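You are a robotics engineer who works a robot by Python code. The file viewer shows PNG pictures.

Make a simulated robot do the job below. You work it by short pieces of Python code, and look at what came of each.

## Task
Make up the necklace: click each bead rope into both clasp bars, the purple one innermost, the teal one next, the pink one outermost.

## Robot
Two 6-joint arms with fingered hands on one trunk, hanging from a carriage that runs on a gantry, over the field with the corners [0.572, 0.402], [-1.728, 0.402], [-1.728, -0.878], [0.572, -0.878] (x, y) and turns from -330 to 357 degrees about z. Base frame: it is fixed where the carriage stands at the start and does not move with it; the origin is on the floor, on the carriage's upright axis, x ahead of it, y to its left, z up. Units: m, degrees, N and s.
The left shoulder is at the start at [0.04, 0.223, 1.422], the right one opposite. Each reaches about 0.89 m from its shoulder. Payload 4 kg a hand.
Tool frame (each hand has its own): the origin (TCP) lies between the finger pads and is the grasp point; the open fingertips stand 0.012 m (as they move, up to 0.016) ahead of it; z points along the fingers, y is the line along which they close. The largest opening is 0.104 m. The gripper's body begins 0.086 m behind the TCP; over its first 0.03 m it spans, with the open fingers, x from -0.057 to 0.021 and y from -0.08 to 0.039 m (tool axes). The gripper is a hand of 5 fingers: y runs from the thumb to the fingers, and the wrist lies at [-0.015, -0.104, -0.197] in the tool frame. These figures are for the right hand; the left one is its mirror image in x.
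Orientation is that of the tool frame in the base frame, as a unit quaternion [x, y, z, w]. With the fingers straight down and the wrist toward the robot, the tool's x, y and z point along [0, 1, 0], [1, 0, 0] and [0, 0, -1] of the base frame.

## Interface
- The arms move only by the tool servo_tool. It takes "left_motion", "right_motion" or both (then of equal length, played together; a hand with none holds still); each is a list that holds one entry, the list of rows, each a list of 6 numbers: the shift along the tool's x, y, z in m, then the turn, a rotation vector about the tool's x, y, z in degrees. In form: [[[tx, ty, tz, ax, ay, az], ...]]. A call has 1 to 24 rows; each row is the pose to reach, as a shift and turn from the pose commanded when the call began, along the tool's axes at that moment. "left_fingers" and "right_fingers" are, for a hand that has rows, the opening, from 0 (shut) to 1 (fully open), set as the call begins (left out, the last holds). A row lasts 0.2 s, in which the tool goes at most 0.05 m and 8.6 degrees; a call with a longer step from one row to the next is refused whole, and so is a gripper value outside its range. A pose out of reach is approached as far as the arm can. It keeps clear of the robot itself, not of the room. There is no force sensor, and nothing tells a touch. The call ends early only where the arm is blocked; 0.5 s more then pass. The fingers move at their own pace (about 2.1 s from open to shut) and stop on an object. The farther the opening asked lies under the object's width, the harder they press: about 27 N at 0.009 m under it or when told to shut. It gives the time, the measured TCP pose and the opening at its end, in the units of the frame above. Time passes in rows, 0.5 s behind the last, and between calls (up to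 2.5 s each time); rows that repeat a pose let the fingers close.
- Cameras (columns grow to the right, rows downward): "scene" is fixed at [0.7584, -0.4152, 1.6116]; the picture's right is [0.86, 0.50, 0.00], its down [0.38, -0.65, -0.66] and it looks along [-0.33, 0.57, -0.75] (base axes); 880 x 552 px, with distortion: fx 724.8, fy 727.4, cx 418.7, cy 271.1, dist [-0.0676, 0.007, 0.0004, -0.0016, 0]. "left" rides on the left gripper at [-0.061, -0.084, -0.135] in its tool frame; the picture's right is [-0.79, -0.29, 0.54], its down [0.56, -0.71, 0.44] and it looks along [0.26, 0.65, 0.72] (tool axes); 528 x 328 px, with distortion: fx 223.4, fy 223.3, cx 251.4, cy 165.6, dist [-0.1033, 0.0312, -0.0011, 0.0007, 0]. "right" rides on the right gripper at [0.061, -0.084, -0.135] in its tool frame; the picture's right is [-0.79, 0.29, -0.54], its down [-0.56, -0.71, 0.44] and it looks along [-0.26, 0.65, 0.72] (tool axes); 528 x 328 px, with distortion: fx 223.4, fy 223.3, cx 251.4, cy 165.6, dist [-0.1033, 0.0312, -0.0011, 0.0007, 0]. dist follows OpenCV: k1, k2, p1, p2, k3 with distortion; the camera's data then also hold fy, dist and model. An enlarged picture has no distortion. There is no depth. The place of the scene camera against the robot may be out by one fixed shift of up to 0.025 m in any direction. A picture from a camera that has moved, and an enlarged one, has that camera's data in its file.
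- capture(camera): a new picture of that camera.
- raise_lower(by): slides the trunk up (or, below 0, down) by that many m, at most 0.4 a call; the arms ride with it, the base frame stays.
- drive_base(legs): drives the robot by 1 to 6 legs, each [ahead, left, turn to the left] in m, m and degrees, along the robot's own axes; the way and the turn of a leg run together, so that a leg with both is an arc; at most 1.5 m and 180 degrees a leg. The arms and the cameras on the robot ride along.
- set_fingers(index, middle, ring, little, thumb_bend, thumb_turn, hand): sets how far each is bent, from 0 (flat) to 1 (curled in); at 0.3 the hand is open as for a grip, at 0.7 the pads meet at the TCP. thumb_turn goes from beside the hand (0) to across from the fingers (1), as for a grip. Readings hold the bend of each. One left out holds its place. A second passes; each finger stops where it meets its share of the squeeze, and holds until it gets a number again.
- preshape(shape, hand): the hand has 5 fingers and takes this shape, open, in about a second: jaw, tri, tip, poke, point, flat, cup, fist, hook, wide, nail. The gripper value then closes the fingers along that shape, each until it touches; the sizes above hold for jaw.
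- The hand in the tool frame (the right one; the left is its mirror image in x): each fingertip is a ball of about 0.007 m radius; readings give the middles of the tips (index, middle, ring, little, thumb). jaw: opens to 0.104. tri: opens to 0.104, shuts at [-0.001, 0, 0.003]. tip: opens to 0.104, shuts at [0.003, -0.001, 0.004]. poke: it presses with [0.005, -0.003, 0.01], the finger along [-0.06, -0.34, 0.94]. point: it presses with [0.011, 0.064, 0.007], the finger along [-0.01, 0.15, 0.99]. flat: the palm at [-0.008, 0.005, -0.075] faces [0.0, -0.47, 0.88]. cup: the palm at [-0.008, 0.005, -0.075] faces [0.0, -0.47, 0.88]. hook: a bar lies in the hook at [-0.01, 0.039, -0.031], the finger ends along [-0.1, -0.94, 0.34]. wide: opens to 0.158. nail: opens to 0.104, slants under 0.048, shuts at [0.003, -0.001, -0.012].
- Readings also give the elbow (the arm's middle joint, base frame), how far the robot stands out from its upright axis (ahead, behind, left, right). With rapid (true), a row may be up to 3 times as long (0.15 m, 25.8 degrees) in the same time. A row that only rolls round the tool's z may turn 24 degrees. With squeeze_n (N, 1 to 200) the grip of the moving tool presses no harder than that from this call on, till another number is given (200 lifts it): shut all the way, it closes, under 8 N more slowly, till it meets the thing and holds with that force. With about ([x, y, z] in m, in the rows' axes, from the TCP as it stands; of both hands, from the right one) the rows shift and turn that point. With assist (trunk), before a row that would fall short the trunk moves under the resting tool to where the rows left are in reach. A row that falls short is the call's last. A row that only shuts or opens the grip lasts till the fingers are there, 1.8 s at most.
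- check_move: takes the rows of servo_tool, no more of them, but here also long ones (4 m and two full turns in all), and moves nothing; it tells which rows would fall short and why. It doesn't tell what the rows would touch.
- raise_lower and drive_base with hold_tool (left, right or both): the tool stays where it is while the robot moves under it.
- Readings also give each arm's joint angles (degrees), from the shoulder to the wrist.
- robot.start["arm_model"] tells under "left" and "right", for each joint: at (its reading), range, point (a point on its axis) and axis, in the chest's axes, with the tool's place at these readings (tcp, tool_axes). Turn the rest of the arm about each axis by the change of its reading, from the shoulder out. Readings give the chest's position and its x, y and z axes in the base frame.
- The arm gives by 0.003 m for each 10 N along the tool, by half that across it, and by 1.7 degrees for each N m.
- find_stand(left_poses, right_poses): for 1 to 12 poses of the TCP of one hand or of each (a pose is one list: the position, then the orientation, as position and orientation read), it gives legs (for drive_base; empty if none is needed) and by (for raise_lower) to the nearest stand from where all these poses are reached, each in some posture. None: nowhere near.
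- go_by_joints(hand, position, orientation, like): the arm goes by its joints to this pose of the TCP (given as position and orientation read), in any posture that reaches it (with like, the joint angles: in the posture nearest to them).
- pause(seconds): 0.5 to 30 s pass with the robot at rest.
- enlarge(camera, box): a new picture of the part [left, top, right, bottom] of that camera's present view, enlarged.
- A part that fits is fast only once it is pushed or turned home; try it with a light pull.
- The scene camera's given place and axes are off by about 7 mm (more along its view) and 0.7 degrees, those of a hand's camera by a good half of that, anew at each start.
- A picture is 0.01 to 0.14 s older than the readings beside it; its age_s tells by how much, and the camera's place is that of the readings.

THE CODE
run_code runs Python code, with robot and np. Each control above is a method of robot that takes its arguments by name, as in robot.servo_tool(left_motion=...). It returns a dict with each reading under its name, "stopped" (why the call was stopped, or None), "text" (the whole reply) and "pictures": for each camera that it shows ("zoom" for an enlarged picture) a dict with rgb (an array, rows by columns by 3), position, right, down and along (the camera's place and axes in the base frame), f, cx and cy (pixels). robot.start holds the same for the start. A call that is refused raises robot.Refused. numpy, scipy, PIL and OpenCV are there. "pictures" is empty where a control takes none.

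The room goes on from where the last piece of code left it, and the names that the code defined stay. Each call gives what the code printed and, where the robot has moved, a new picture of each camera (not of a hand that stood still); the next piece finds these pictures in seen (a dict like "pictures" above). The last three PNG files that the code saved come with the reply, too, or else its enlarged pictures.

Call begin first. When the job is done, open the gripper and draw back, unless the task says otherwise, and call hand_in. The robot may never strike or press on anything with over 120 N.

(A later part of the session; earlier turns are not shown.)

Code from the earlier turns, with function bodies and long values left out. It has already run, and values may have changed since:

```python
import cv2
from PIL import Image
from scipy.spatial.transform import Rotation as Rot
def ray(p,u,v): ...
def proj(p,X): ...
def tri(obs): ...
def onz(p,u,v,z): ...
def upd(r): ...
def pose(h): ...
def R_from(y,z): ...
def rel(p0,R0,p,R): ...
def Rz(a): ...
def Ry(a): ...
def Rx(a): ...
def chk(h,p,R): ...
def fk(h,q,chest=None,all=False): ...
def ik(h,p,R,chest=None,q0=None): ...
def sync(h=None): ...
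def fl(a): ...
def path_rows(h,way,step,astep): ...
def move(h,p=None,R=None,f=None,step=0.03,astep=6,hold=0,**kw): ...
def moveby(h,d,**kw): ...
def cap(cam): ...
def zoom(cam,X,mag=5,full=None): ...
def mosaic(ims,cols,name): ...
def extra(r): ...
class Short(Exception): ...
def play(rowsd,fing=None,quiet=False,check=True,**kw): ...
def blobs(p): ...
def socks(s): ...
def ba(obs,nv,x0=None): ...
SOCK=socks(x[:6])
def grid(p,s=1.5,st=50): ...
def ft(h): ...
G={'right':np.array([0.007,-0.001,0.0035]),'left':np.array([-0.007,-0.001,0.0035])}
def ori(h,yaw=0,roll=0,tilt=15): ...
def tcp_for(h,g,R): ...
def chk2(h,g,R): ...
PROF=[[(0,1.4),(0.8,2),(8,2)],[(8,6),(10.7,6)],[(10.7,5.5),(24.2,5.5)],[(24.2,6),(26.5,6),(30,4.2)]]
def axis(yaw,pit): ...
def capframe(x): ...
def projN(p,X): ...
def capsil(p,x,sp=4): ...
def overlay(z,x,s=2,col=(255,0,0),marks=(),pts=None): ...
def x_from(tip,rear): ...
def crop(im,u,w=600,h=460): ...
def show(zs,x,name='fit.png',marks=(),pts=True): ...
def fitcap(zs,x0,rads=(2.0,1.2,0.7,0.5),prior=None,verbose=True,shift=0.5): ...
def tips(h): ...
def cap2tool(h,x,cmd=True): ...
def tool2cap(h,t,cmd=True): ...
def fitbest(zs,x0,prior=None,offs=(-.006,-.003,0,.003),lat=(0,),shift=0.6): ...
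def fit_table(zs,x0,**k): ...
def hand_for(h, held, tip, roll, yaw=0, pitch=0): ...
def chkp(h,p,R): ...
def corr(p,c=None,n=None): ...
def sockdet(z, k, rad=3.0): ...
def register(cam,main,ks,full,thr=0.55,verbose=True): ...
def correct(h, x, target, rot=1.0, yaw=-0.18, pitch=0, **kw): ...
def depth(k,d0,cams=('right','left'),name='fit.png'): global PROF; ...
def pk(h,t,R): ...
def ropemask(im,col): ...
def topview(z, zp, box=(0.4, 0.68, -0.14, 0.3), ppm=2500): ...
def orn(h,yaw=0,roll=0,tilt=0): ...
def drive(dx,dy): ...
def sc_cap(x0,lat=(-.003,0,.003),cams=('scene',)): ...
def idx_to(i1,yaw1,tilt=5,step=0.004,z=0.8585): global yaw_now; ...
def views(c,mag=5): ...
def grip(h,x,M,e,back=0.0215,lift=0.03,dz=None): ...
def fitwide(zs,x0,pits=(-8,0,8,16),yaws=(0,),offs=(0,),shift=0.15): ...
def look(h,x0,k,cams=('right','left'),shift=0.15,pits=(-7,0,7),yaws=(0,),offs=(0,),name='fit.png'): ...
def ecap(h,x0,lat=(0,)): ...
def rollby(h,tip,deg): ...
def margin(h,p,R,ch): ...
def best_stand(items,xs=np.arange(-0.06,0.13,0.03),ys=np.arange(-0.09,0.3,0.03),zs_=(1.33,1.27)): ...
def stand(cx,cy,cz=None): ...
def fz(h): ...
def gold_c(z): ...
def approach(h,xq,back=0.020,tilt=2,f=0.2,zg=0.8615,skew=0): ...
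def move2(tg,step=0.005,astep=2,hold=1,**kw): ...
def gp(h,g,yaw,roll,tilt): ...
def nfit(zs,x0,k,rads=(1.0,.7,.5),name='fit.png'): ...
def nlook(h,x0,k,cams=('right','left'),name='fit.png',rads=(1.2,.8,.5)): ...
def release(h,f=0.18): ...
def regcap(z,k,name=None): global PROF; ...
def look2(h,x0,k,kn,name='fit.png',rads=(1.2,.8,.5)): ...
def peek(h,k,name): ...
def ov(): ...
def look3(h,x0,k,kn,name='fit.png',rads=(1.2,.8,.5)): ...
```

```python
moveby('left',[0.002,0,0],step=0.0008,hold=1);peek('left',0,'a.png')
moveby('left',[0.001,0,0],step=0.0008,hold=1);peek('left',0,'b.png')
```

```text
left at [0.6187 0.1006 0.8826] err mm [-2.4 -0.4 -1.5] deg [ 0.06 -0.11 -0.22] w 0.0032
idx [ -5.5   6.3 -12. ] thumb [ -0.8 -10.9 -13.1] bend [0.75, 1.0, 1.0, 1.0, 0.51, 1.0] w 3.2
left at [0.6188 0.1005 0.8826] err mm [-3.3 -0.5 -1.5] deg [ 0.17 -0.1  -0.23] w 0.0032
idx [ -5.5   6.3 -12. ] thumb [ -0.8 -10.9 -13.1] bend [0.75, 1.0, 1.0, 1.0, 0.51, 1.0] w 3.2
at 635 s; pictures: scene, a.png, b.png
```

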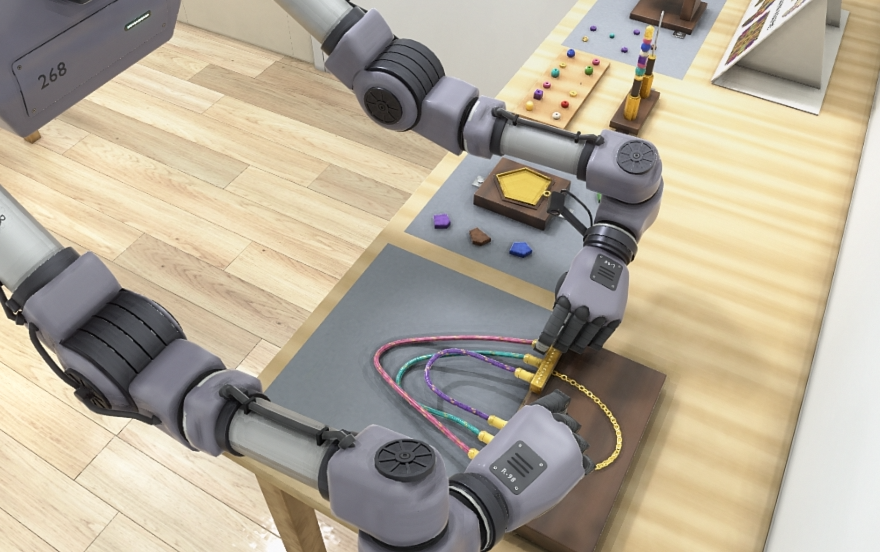

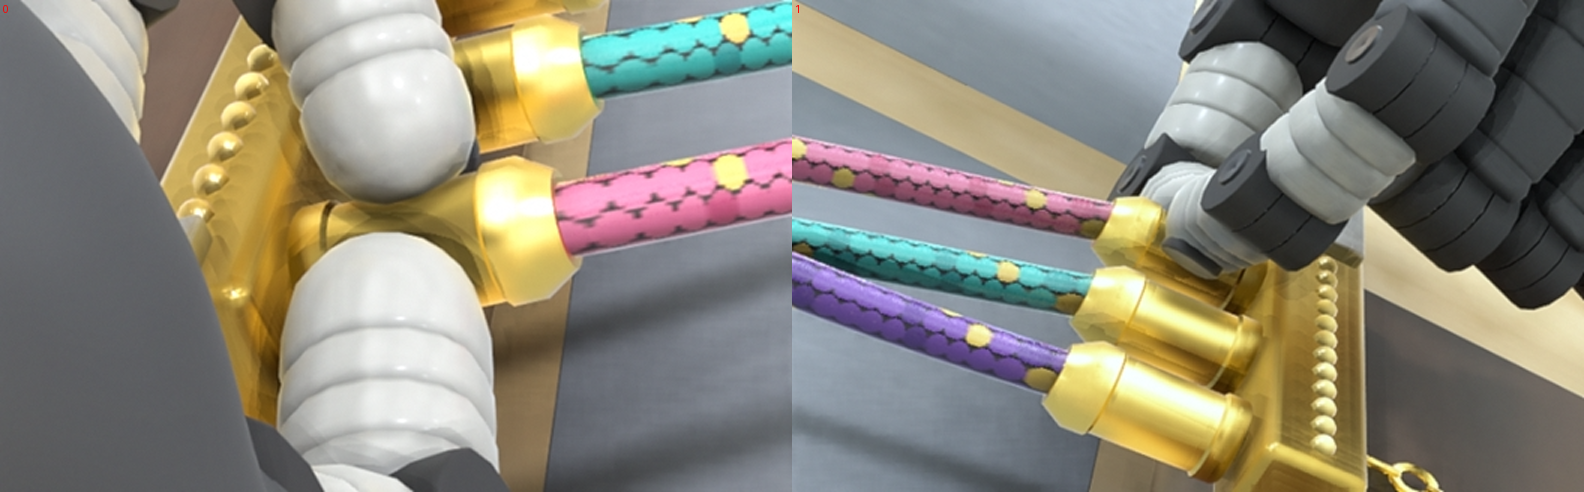

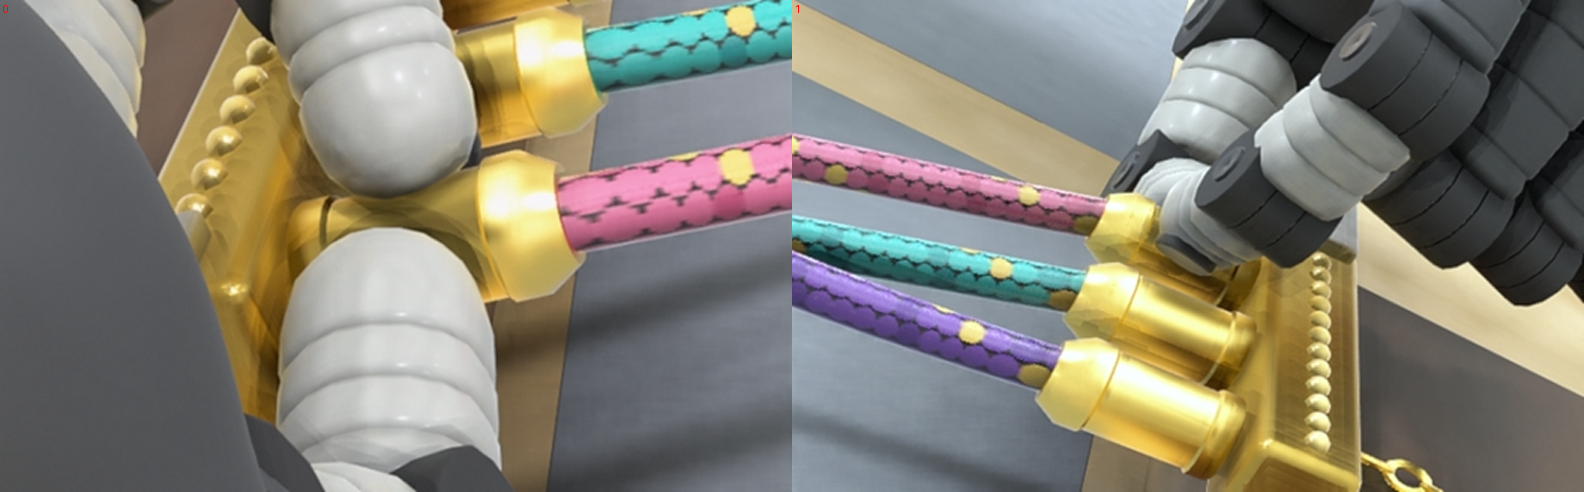

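```python
moveby('left',[-0.0035,0,0],step=0.001,hold=0)
move('left',f=0,squeeze_n=5,hold=3)
peek('left',0,'a.png')
moveby('left',[-0.0065,0,0],step=0.001,hold=1);peek('left',0,'b.png')
```

```text
left at [0.6186 0.1008 0.8826] err mm [ 0.  -0.2 -1.5] deg [ 0.07 -0.22 -0.19] w 0.0032
left at [0.6196 0.1006 0.8835] err mm [ 1.  -0.4 -0.6] deg [ 0.08 -0.33 -0.16] w 0.0036
idx [ -5.5   6.3 -12. ] thumb [  0.4 -11.6 -12.9] bend [0.75, 1.0, 1.0, 1.0, 0.51, 1.0] w 3.6
left at [0.615  0.1004 0.8852] err mm [ 2.9 -0.6  1.1] deg [ 0.34 -0.43 -0.16] w 0.0032
idx [ -5.5   6.3 -12. ] thumb [  0.8 -12.3 -13.2] bend [0.75, 1.0, 1.0, 1.0, 0.5, 1.0] w 3.2
at 639 s; pictures: scene, left, a.png, b.png
```

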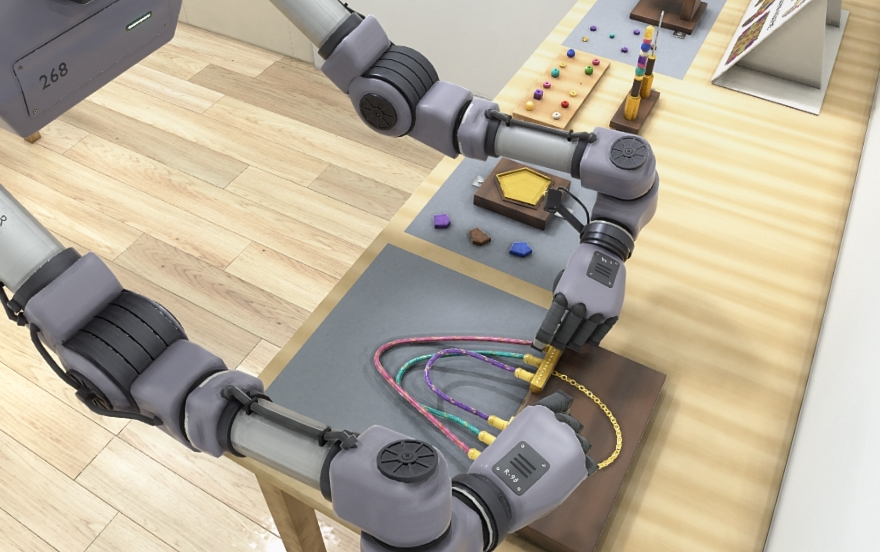

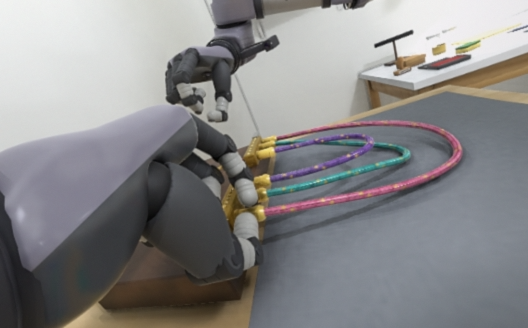

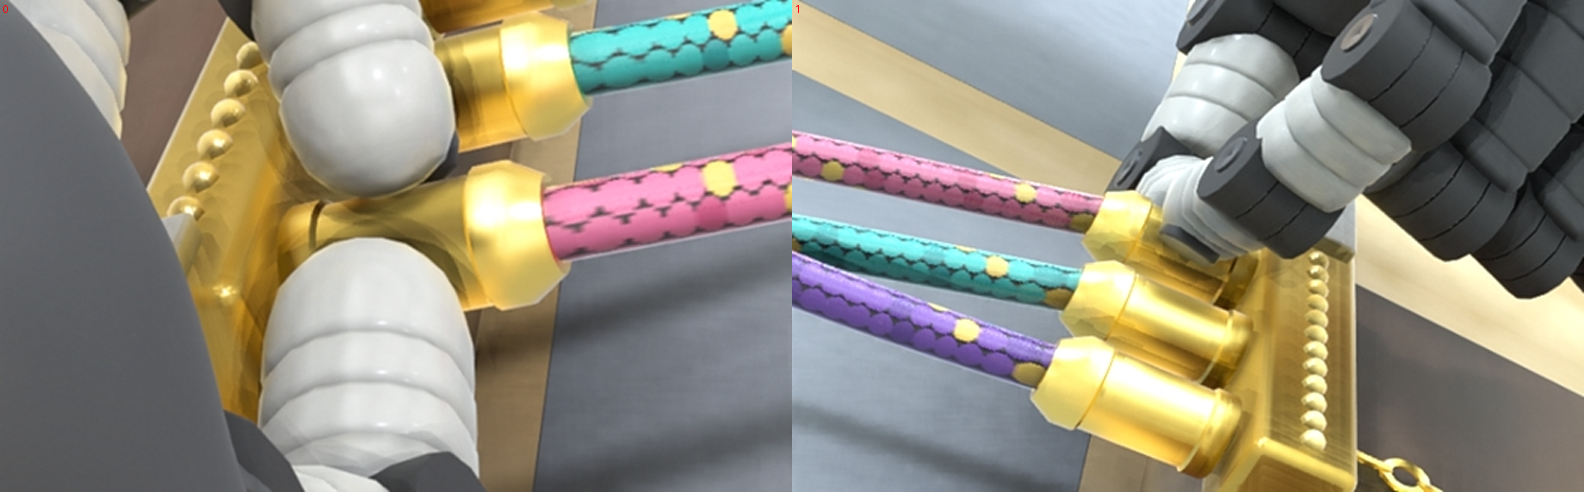

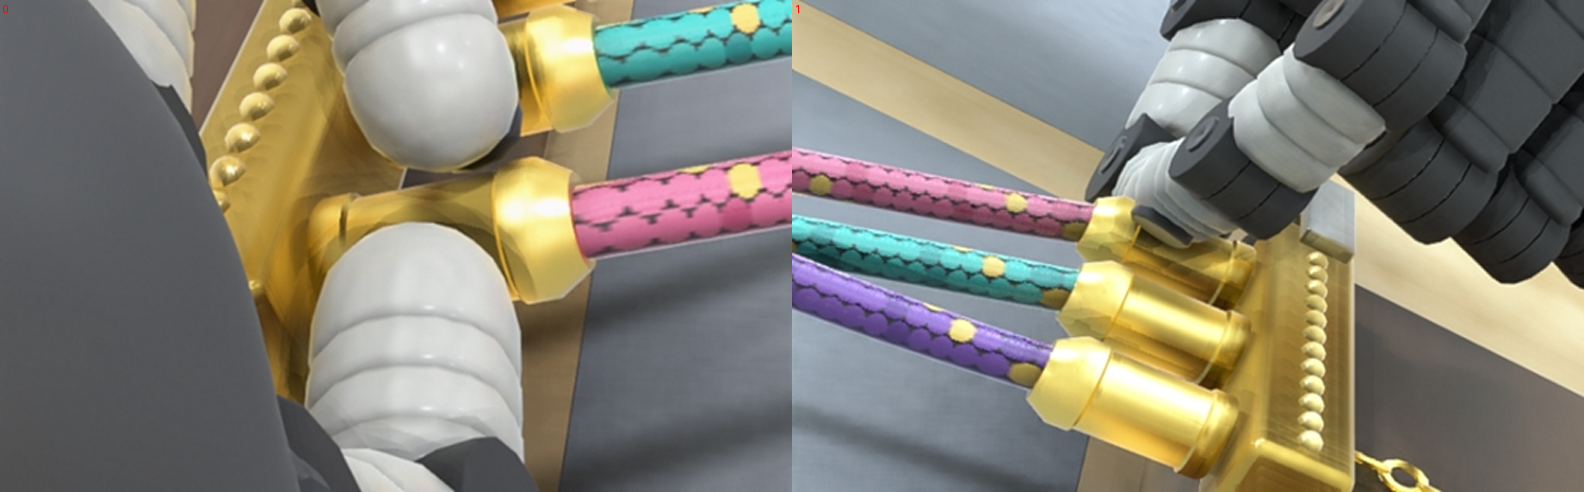

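```python
release('left')
moveby('left',[0,0.004,0.012],step=0.004,hold=1,quiet=True)
peek('left',0,'a.png')
```

```text
left at [0.6173 0.1018 0.885 ] err mm [ 3.8 -0.6  0.6] deg [ 0.22 -0.33 -0.18] w 0.0183
idx [ -6.5  14.7 -11.7] thumb [ -1.6 -17.8 -12.8] bend [0.72, 0.93, 0.95, 0.96, 0.5, 1.0] w 18.3
left at [0.615  0.1088 0.8975] err mm [ 2.2 -1.7  1.9] deg [ 0.22 -0.33 -0.18] w 0.0183
idx [ -6.5  14.7 -11.7] thumb [ -1.6 -17.8 -12.8] bend [0.72, 0.93, 0.95, 0.96, 0.5, 1.0] w 18.3
idx [ -6.5  14.7 -11.7] thumb [ -1.6 -17.8 -12.8] bend [0.72, 0.93, 0.95, 0.96, 0.5, 1.0] w 18.3
at 646 s; pictures: scene, left, a.png
```

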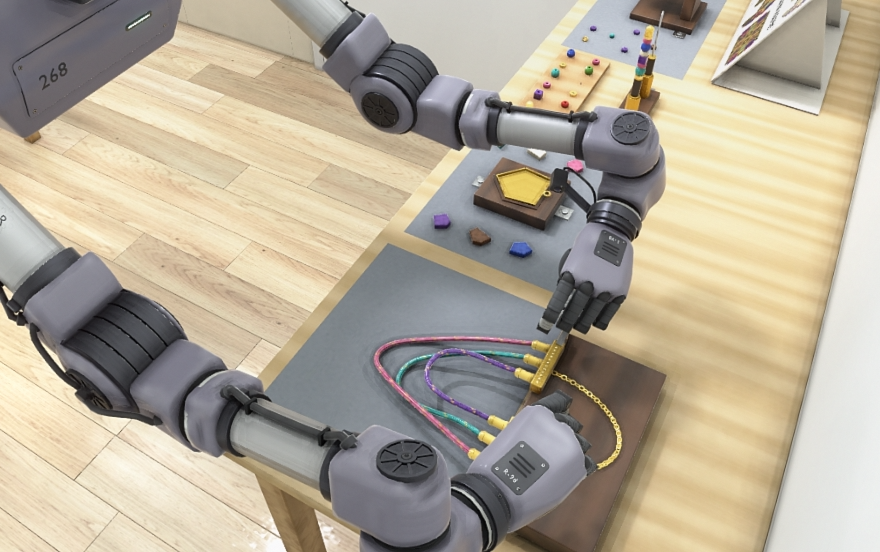

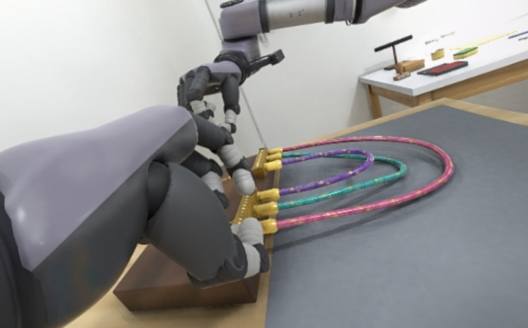

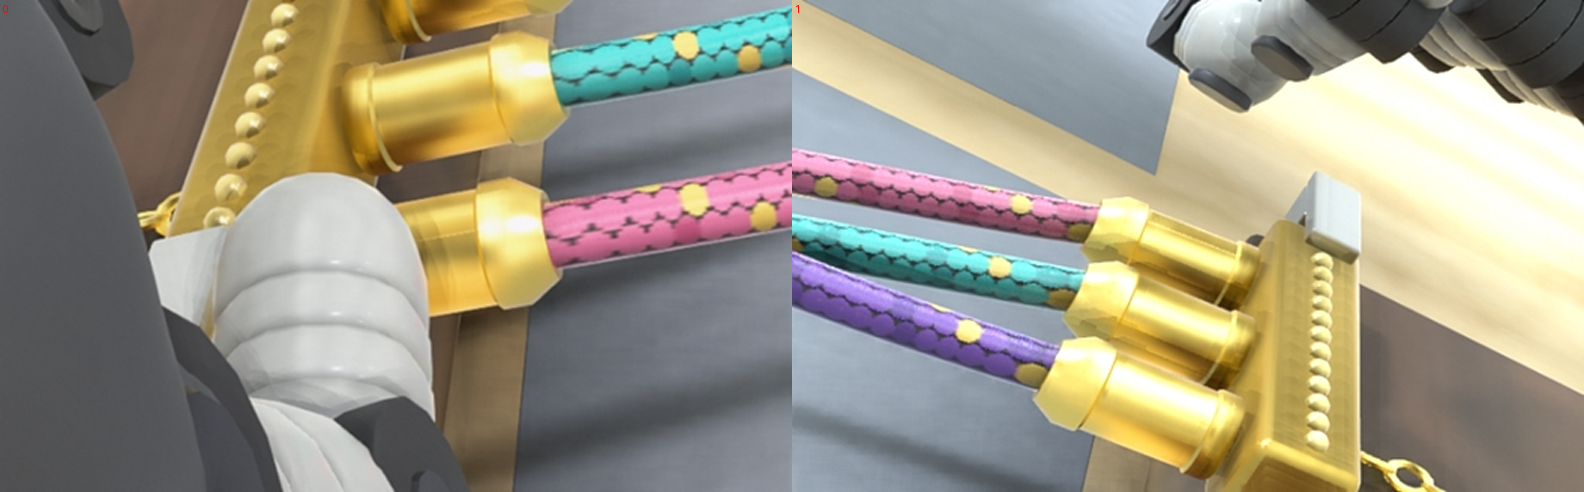

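```python
move2({'left':gp('left',[0.70,0.17,0.99],0,30,10),'right':gp('right',[0.72,-0.10,1.0],0,32,10)},step=0.012,astep=3)
def fit6(cams,ks):
    global PROF
    P0=PROF;PROF=[[(7.9,2),(8,2)]]+P0[1:];out=[]
    try:
        mid=SOCK[ks[1]]-[0.01,0,0];zs=[zoom(c,mid,6,corr(cap(c))) for c in cams]
        for z in zs: regcap(z,ks[1])
        for k in ks:
            x=fitcap(zs,np.r_[SOCK[k]+[0.008,0,0],-0.003,0],rads=(1.5,1,.6,.5),prior=[.01,.0003,.0003,.1,.1],shift=0.1,verbose=False)
            print(k,'depth',((x[:3]-SOCK[k])*1000).round(2),'yaw/pitch',np.degrees(x[3:]).round(1),[len(q) for q in fitcap.pts])
            out.append(x)
        ims=[]
        for z in zs:
            im=cv2.resize(z['rgb'],None,fx=1.6,fy=1.6,interpolation=cv2.INTER_CUBIC) if z['cam']!='scene' else z['rgb']
            ims.append(im)
        return ims
    finally: PROF=P0
a=fit6(('left','right'),(0,1,2));b=fit6(('left','right'),(3,4,5))
mosaic(a+b,2,'a.png')
```

```text
left at [0.7065 0.1629 0.9808] err mm [ 0.1 -0.9  0.6] deg [ 0.17 -0.12 -0.16] w 0.0183
right at [ 0.7259 -0.0947  0.9901] err mm [-0.5 -1.2 -0.3] deg [ 0.25 -0.13 -0.2 ] w 0.0182
left reg on cap 1 shift [ 1.19 -0.74] n pts 111
right reg on cap 1 shift [-1.41  1.01] n pts 36
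0 depth [ 7.83 -0.08  0.21] yaw/pitch [0.7 2.4] [127, 47]
1 depth [8.06 0.02 0.31] yaw/pitch [0.  1.1] [112, 36]
2 depth [ 7.45 -0.02  0.35] yaw/pitch [-1.3  1. ] [109, 79]
left reg on cap 4 shift [-1.96  0.16] n pts 27
right reg on cap 4 shift [-1.4  -0.42] n pts 112
3 depth [ 8.17 -0.2  -0.45] yaw/pitch [0.7 1.4] [55, 102]
4 depth [ 8.14 -0.32 -0.52] yaw/pitch [-1.8 -1.2] [28, 115]
5 depth [ 8.03 -0.33 -0.3 ] yaw/pitch [-3.7  2.9] [44, 125]
at 648 s; pictures: scene, right, left, a.png
```

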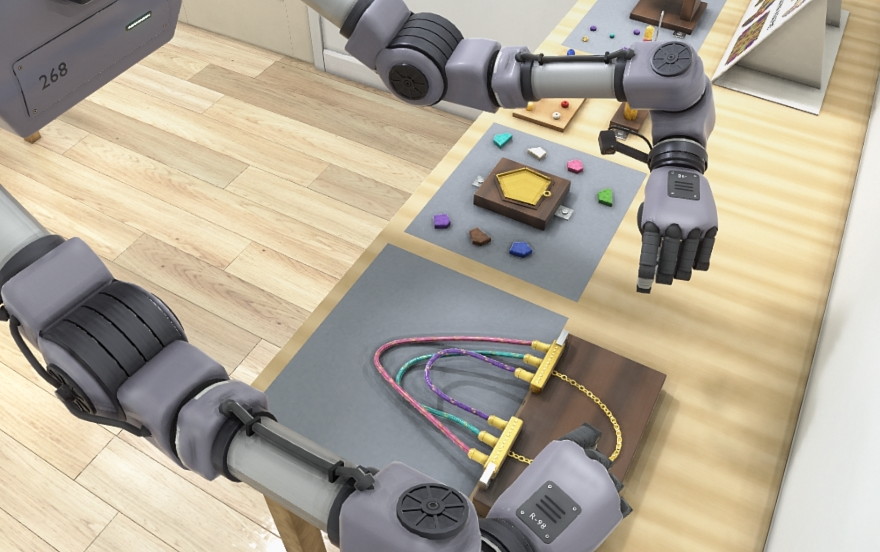

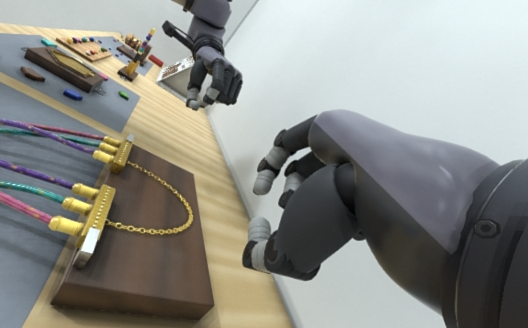

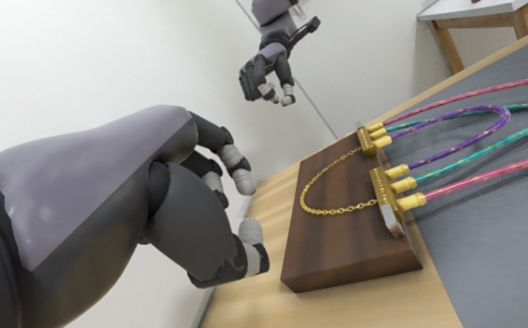

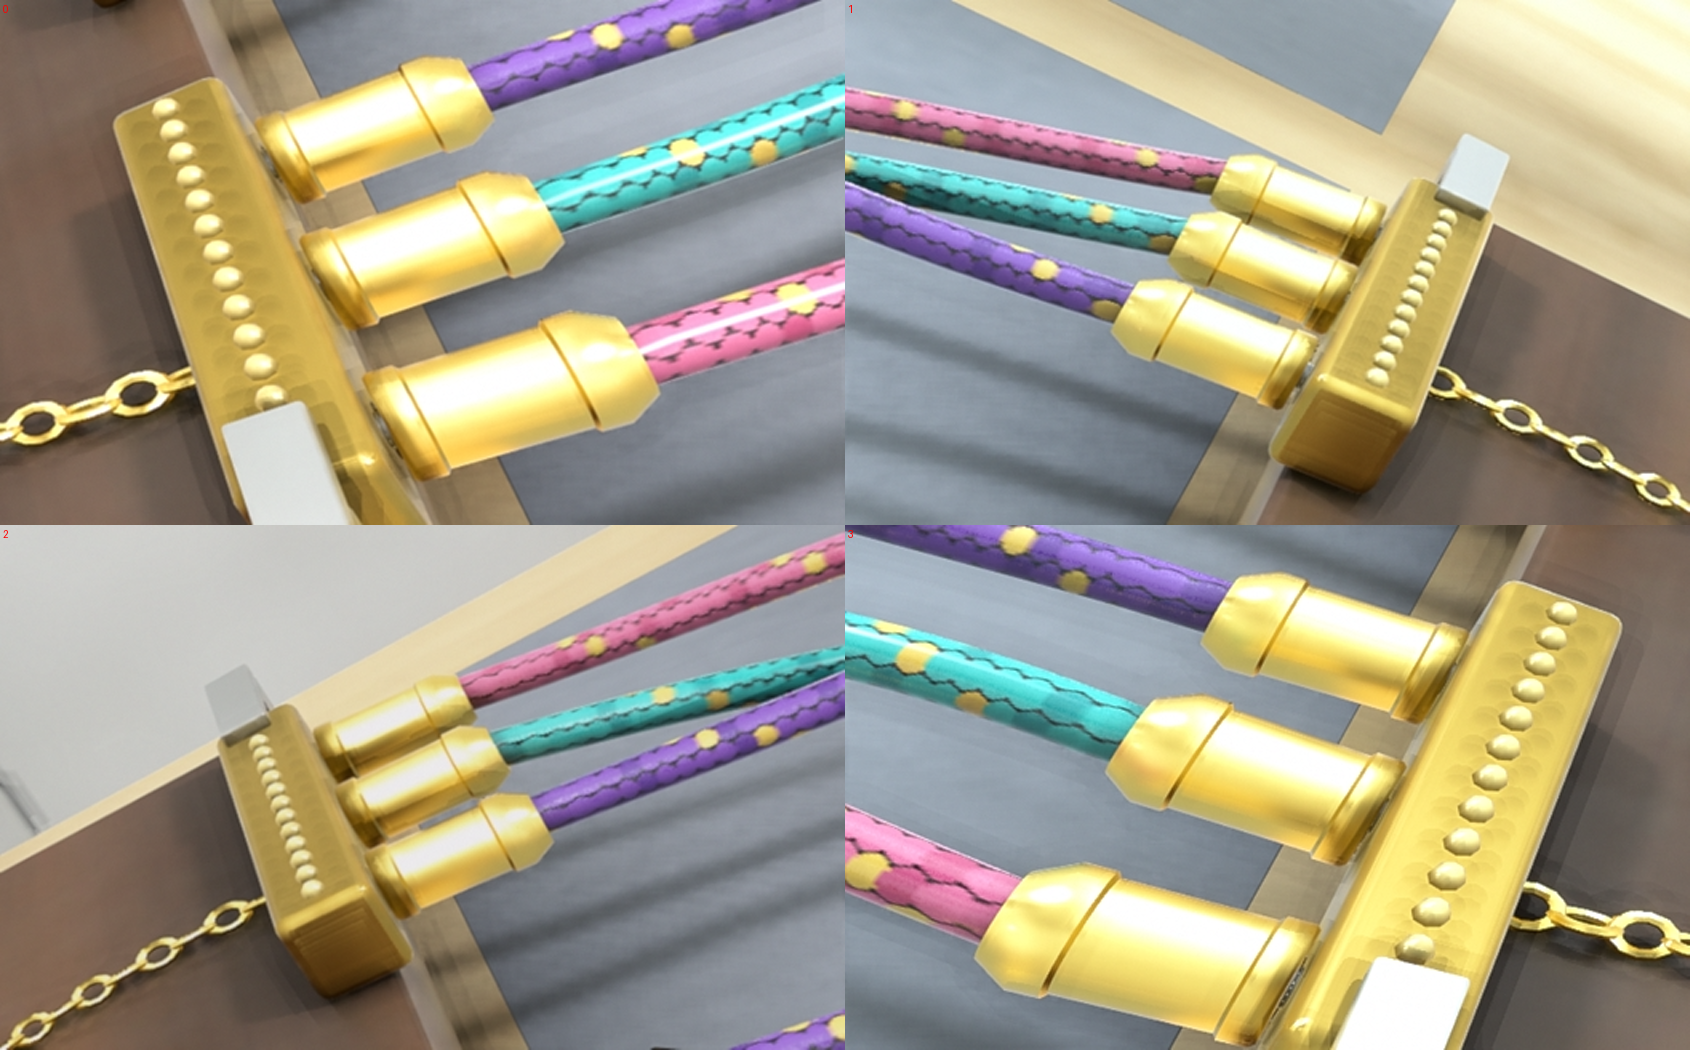

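```python
for h in ('left','right'):
    c=corr(cap(h))['position'];print(h,c);moveby(h,[0.6255-c[0],0,0],step=0.01,hold=1,quiet=True)
def strip(z,ks):
    # rectify on the plane through the sockets' line that faces the camera
    p=corr(z);ims=[]
    for k in ks:
        v=SOCK[k]-p['position'];v/=np.linalg.norm(v);ex=np.array([1,-0.003,0]);ey=np.cross(v,ex);ey/=np.linalg.norm(ey)
        a,b=np.meshgrid(np.arange(-26,6,1/16)/1000,np.arange(-9,9,1/16)/1000)
        P=SOCK[k]+a[...,None]*ex+b[...,None]*ey;U=projN(p,P.reshape(-1,3)).reshape(a.shape+(2,)).astype(np.float32)
        ims.append(cv2.remap(z['rgb'],U[...,0],U[...,1],cv2.INTER_CUBIC))
    return ims
out=[]
for h,ks in (('left',(0,1,2)),('right',(5,4,3))):
    z=zoom(h,SOCK[ks[1]]-[0.008,0,0],6,corr(cap(h)));regcap(z,ks[1]);out+=strip(z,ks)
mosaic([out[i] for i in (0,3,1,4,2,5)],2,'a.png')
```

```text
left [0.6038 0.2792 1.0516]
right [ 0.6123 -0.2171  1.0549]
left reg on cap 1 shift [-0.52  1.44] n pts 106
right reg on cap 4 shift [ 2.35 -0.93] n pts 96
at 650 s; pictures: scene, right, left, a.png
```

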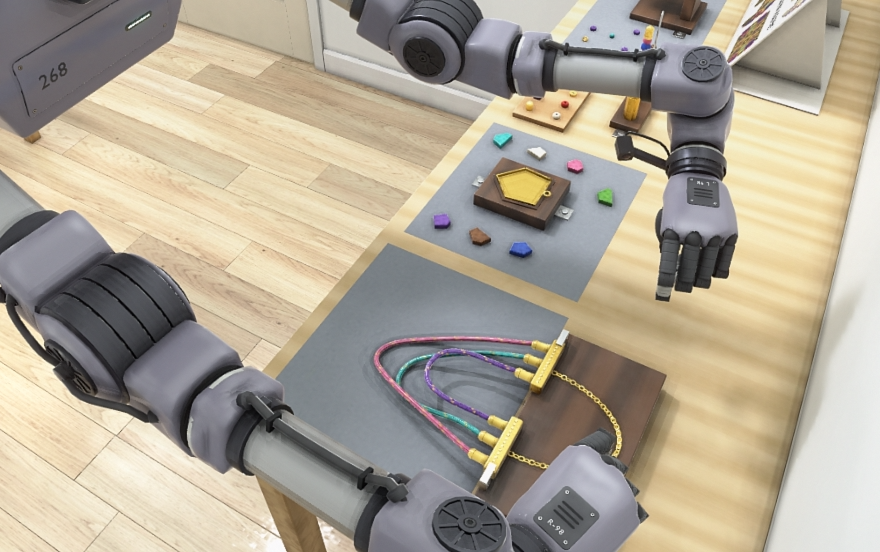

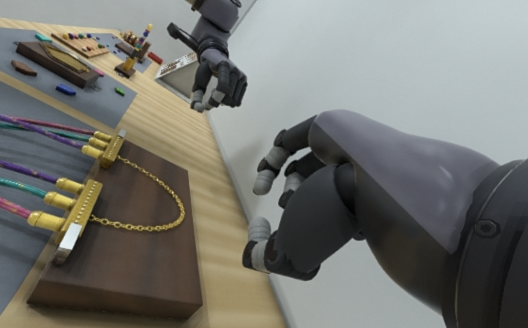

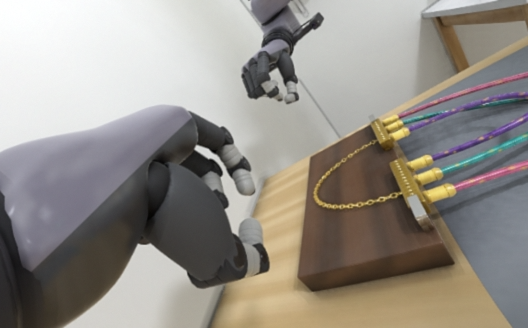

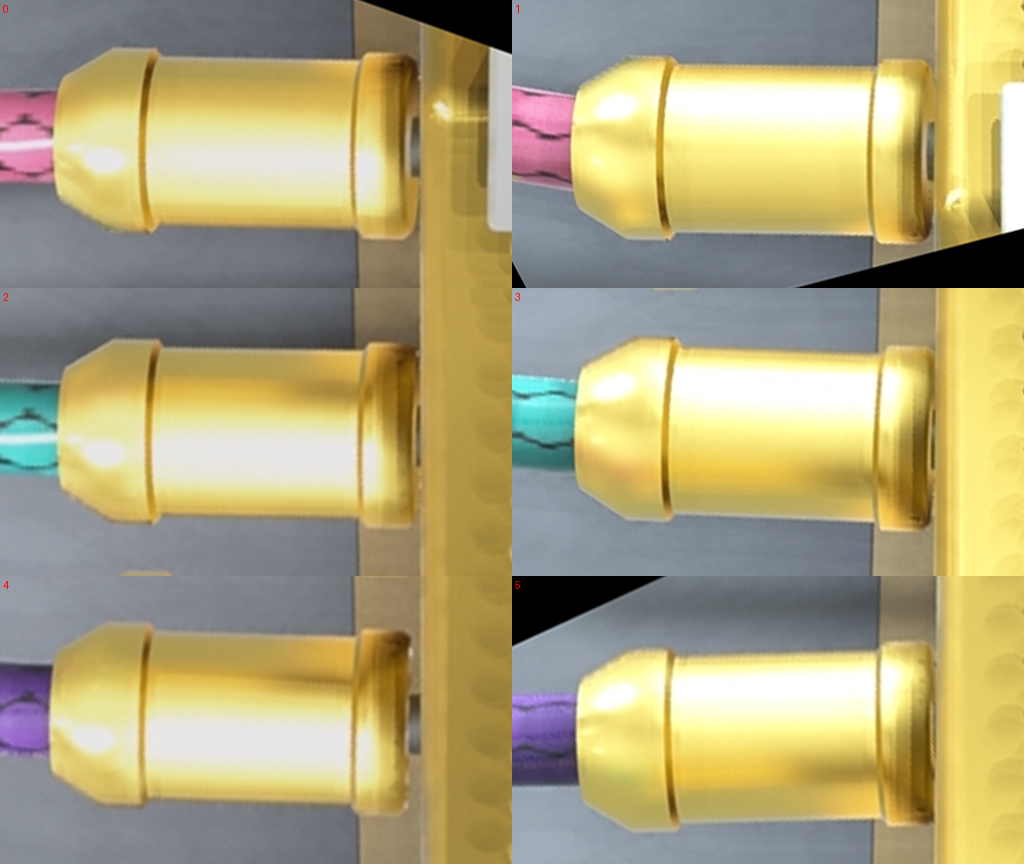

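```python
def gaps(name='a.png'):
    out=[]
    for h,ks in (('left',(0,1,2)),('right',(5,4,3))):
        z=zoom(h,SOCK[ks[1]]-[0.006,0,0],6,corr(cap(h)));regcap(z,ks[1]);out+=strip(z,ks)
    return out
def groove(im):
    g=im.astype(float).mean(2);c=g[125:165].mean(0)
    from scipy.ndimage import gaussian_filter1d as gf
    d=gf(c,1.5)-gf(c,8);j=120+int(np.argmin(d[120:190]));y0,y1,y2=d[j-1:j+2];j=j+0.5*(y0-y2)/(y0-2*y1+y2)
    s=np.r_[im[8:36],im[252:280]].astype(float);s=s[(s.sum(2).min(1)>30)];q=gf((s[...,0]-s[...,2]).mean(0),1.5);e=np.diff(q);k=395+int(np.argmax(e[395:440]))
    return round((k-j)/16,2)
g0=gaps();upd(robot.pause(seconds=25));g1=gaps()
print([groove(i) for i in g0]);print([groove(i) for i in g1])
mosaic([i[:,280:] for i in g0]+[i[:,280:] for i in g1],6,'a.png')
```

```text
left reg on cap 1 shift [-0.57  1.46] n pts 107
right reg on cap 4 shift [ 2.32 -0.94] n pts 96
left reg on cap 1 shift [-0.37  1.45] n pts 107
right reg on cap 4 shift [ 2.31 -1.  ] n pts 97
[np.float64(17.48), np.float64(17.1), np.float64(17.62), np.float64(17.31), np.float64(16.92), np.float64(16.73)]
[np.float64(17.46), np.float64(17.08), np.float64(17.67), np.float64(17.26), np.float64(16.94), np.float64(16.74)]
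at 675 s; pictures: scene, a.png
```

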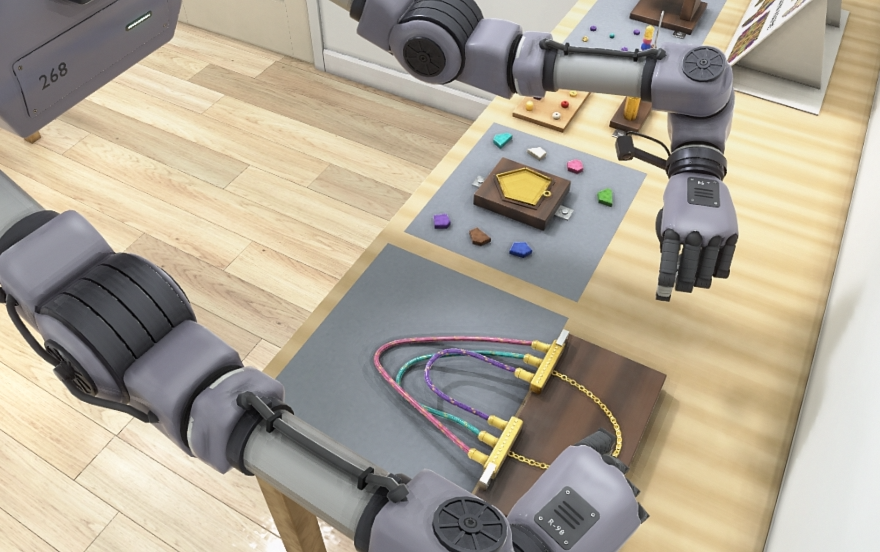

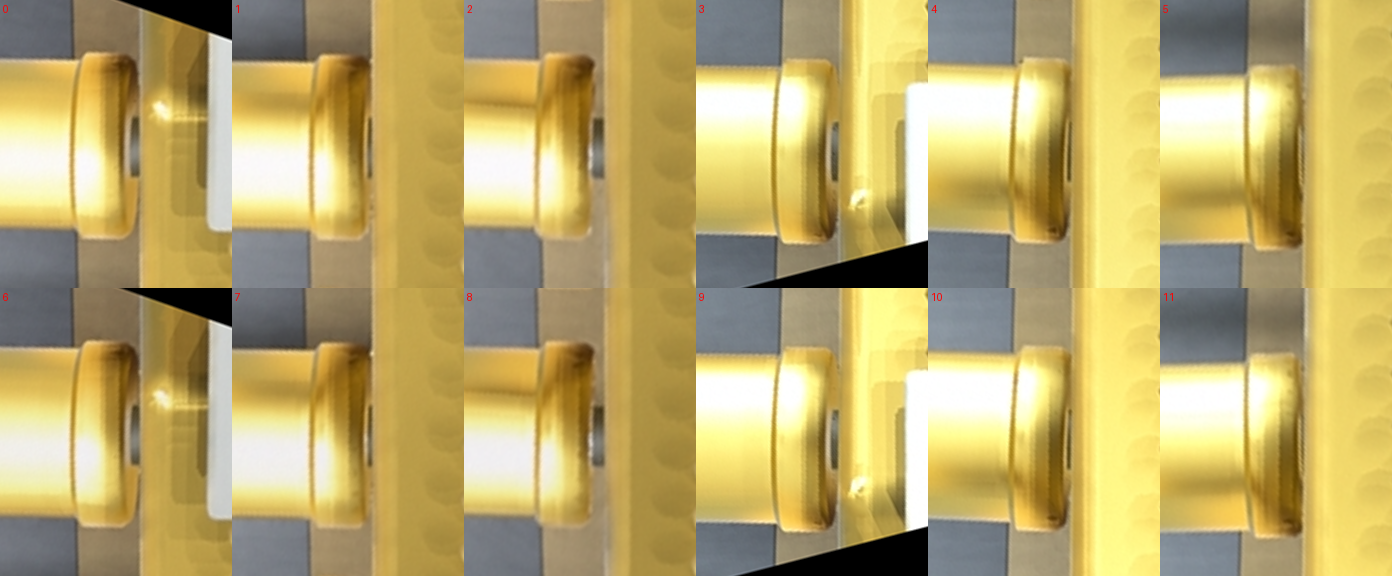

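```python
Hq=(np.array([-0.0185,0.0042,-0.0125]),np.array([-0.9555,0.26,-0.139]))
tip2=SOCK[2]+[0.0073,0,0]
pq,Rq=hand_for('right',Hq,tip2,27,pitch=0)
gq=pq+Rq.apply(G['right']);print('G',gq)
Rq=Rot.from_rotvec(Rq.apply([0.24,0.97,0])*np.radians(0))*Rq
dR=Ry(-5);Rq=dR*Rq;gq=np.array([SOCK[2][0]-0.0150,SOCK[2][1],SOCK[2][2]+0.0008]);pq=tcp_for('right',gq,Rq)
pLv,RLv=gp('left',[0.69,0.20,0.965],0,33,10)
b=best_stand([('right',pq,Rq),('right',pq+[0,0,0.06],Rq),('left',pLv,RLv)],xs=np.arange(0,0.09,0.02),ys=np.arange(0.08,0.22,0.02),zs_=(1.28,));print(b)
move('left',pLv+[0,0,0.01],RLv,step=0.015,quiet=True)
move('right',*gp('right',[0.64,-0.04,0.99],0,28,8),step=0.015,quiet=True)
stand(b[0][1],b[0][2])
move('left',pLv,RLv,step=0.015,quiet=True)
move('right',pq+[0,-0.012,0.06],Rq,step=0.012,astep=3,quiet=True,f=0.17,squeeze_n=5)
move('right',pq+Rq.apply([0,-0.002,-0.018]),Rq,step=0.005,hold=1)
def pk2(name,mag=4):
    zs=[zoom(c,SOCK[2]+[-0.012,-0.015 if c=='right' else 0,0.003],mag,corr(cap(c))) for c in ('right','left')]
    mosaic([cv2.resize(z['rgb'],None,fx=1.6,fy=1.6,interpolation=cv2.INTER_CUBIC) for z in zs],2,name);print(ft('right'))
pk2('a.png',3)
```

```text
G [0.6103 0.057  0.8903]
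[(np.float64(17.5), np.float64(0.04), np.float64(0.14), 1.28), (np.float64(16.6), np.float64(0.06), np.float64(0.14), 1.28), (np.float64(15.7), np.float64(0.04), np.float64(0.16), 1.28), (np.float64(15.6), np.float64(0.08), np.float64(0.14), 1.28), (np.float64(15.0), np.float64(0.04), np.float64(0.12), 1.28)]
[] [0.0409, 0.1418, 1.2798] [35.3, 14.3, 0.0, 83.7, 75.4, -89.9, -58.2] [41.5, 0.0, 0.0, 69.5, 65.6, -81.3, -65.1] {'left': array([ 1.7,  2.5, -0.2]), 'right': array([ 0.6,  2.2, -0.4])}
right at [0.617  0.0532 0.8903] err mm [ 1.9 -1.3 -1.8] deg [ 0.16  0.01 -0.05] w 0.0182
idx [  6.6  16.6 -11.1] thumb [  1.  -16.1 -12.5] bend [0.72, 0.93, 0.95, 0.96, 0.5, 1.0] w 18.2
at 687 s; pictures: scene, right, left, a.png
```

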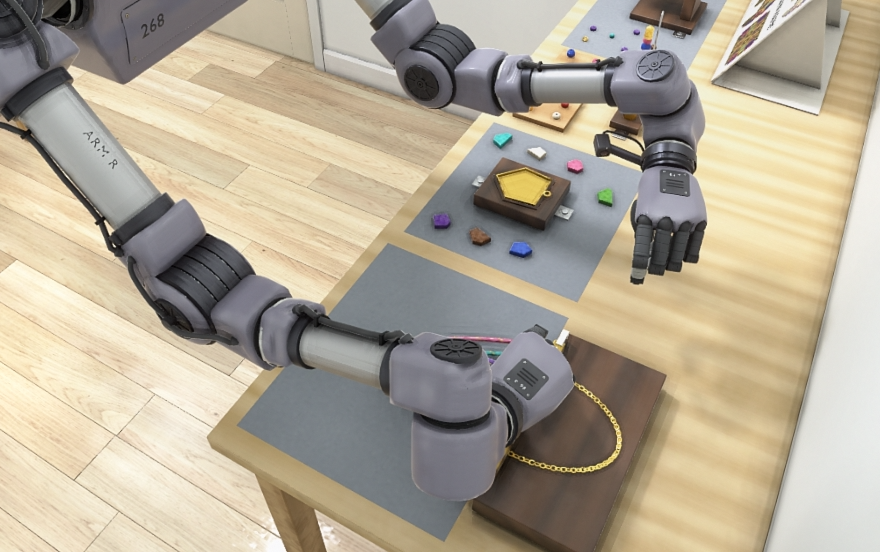

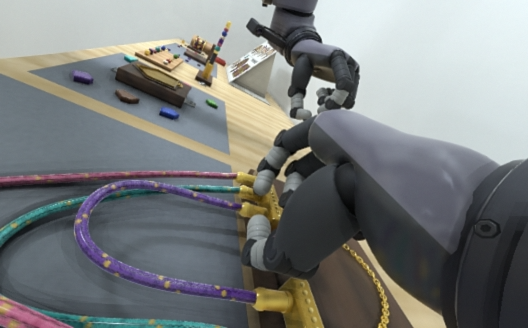

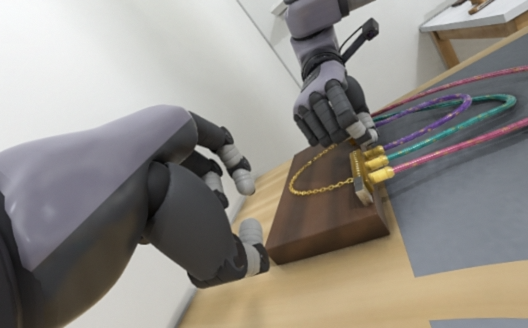

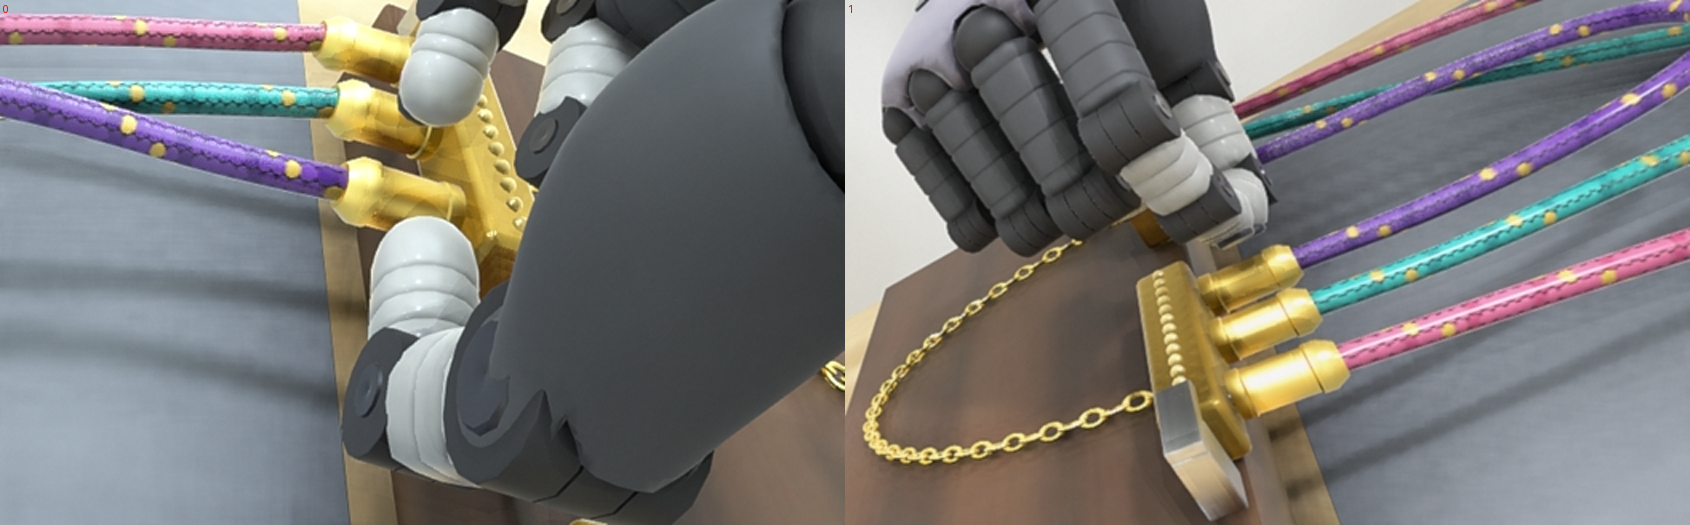

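```python
move('right',pq+Rq.apply([0,-0.002,-0.007])+[-0.0015,0,0],Rq,step=0.003,hold=1)
z=zoom('right',SOCK[2]-[0.012,0,0],6,corr(cap('right')));im=regcap(z,2);p,R=pose('right');print(z['n'][:3]*1000,'G-socket',((p+R.apply(G['right'])+z['n'][:3]-SOCK[2])*1000).round(1))
Image.fromarray(im).save('b.png');pk2('a.png',3.5)
```

```text
right at [0.6132 0.059  0.8819] err mm [ 0.2 -0.5 -0.4] deg [ 0.16  0.01 -0.05] w 0.0182
right reg on cap 2 shift [-1.29  0.52] n pts 117
[0.948  0.1137 1.0096] G-socket [-15.3  -5.3   6.8]
idx [  6.6  16.6 -11.1] thumb [  1.  -16.1 -12.5] bend [0.72, 0.93, 0.95, 0.96, 0.5, 1.0] w 18.2
at 688 s; pictures: scene, right, b.png, a.png
```

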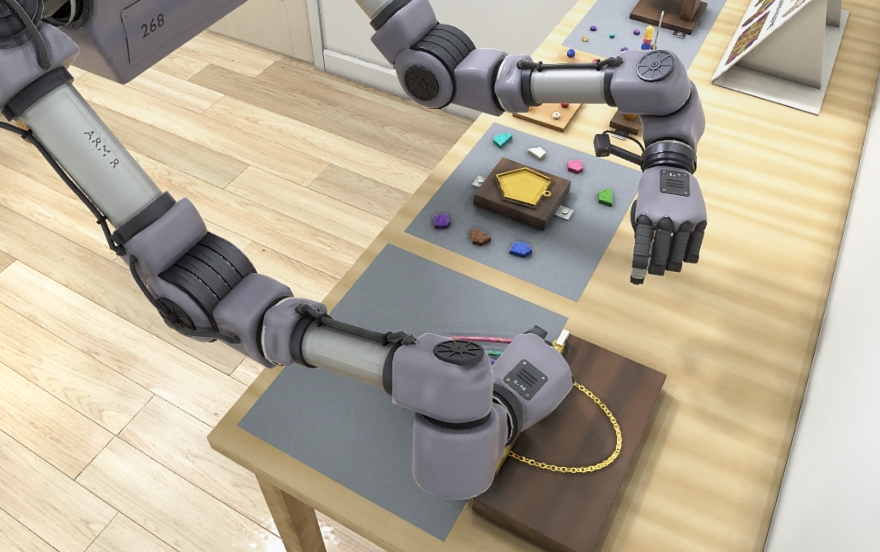

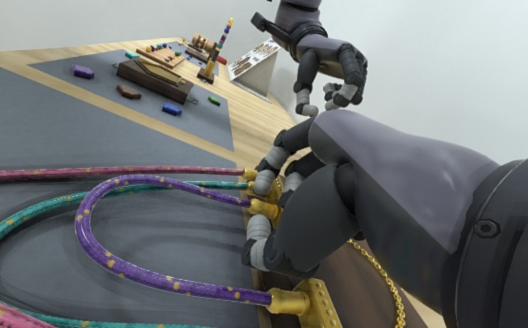

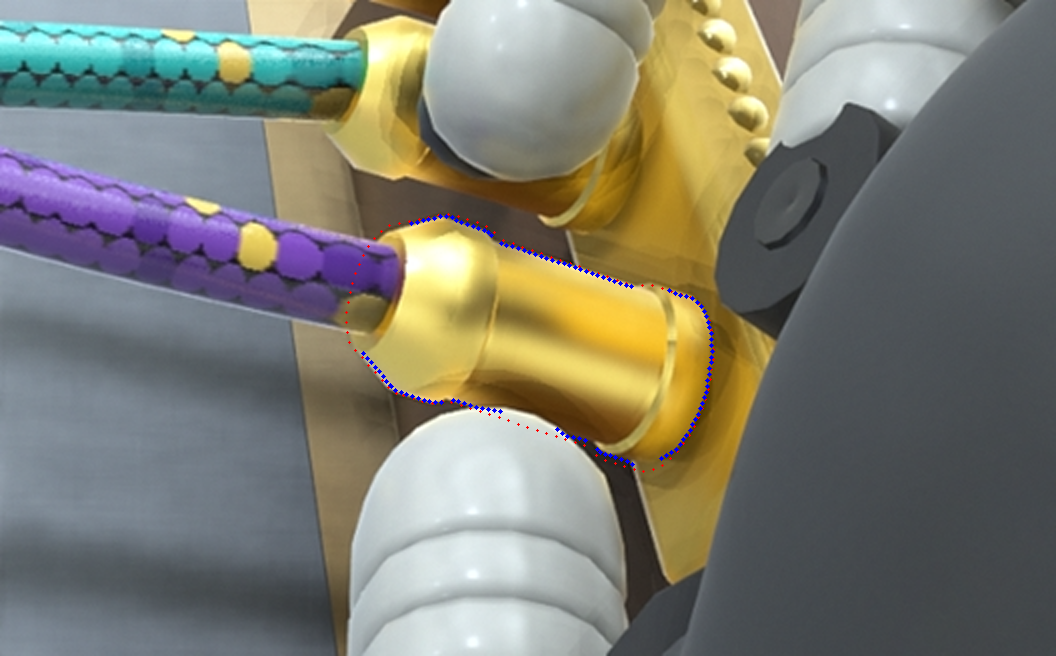

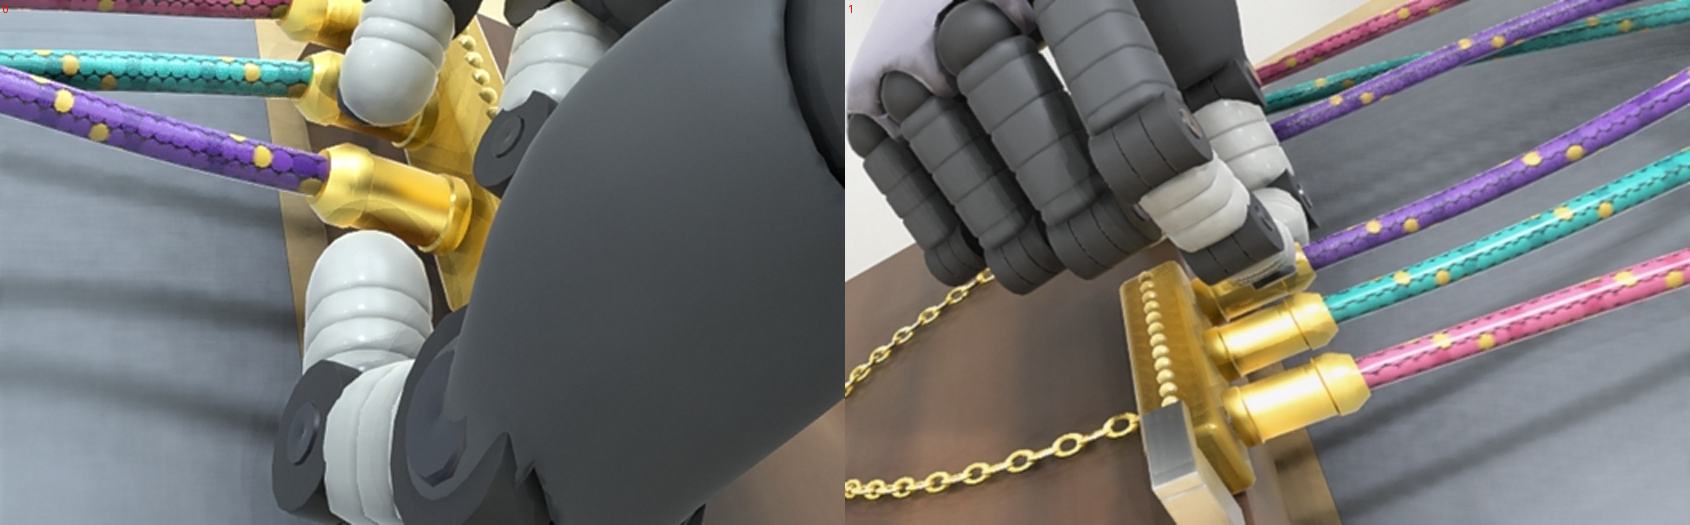

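```python
zb=zoom('left',SOCK[2]-[0.02,0,0],6,corr(cap('left')))
moveby('right',[0.0003,0.0030,-0.0025],step=0.0015,f=0.135,hold=3);print(ft('right'))
moveby('right',[0.0003,0.0018,-0.003],step=0.001,hold=1)
z=zoom('right',SOCK[2]-[0.012,0,0],6,corr(cap('right')));im=regcap(z,2);p,R=pose('right');print('G-socket',((p+R.apply(G['right'])+z['n'][:3]-SOCK[2])*1000).round(1))
Image.fromarray(im).save('b.png');pk2('a.png',3.5)
```

```text
right at [0.6135 0.0621 0.8782] err mm [ 0.2 -0.4 -1.6] deg [ 0.16  0.01 -0.05] w 0.0133
idx [  6.9  14.3 -12.3] thumb [  0.8 -14.6 -12.8] bend [0.73, 0.93, 0.95, 0.96, 0.5, 1.0] w 13.3
right at [0.6136 0.0637 0.8772] err mm [ 0.  -0.6  0.4] deg [ 0.04 -0.09 -0.07] w 0.0134
right reg on cap 2 shift [-0.08 -1.08] n pts 97
G-socket [-15.5  -1.4   0.4]
idx [  7.1  13.3 -12.2] thumb [  0.8 -14.6 -12.8] bend [0.73, 0.93, 0.95, 0.96, 0.5, 1.0] w 13.4
at 690 s; pictures: scene, right, b.png, a.png
```

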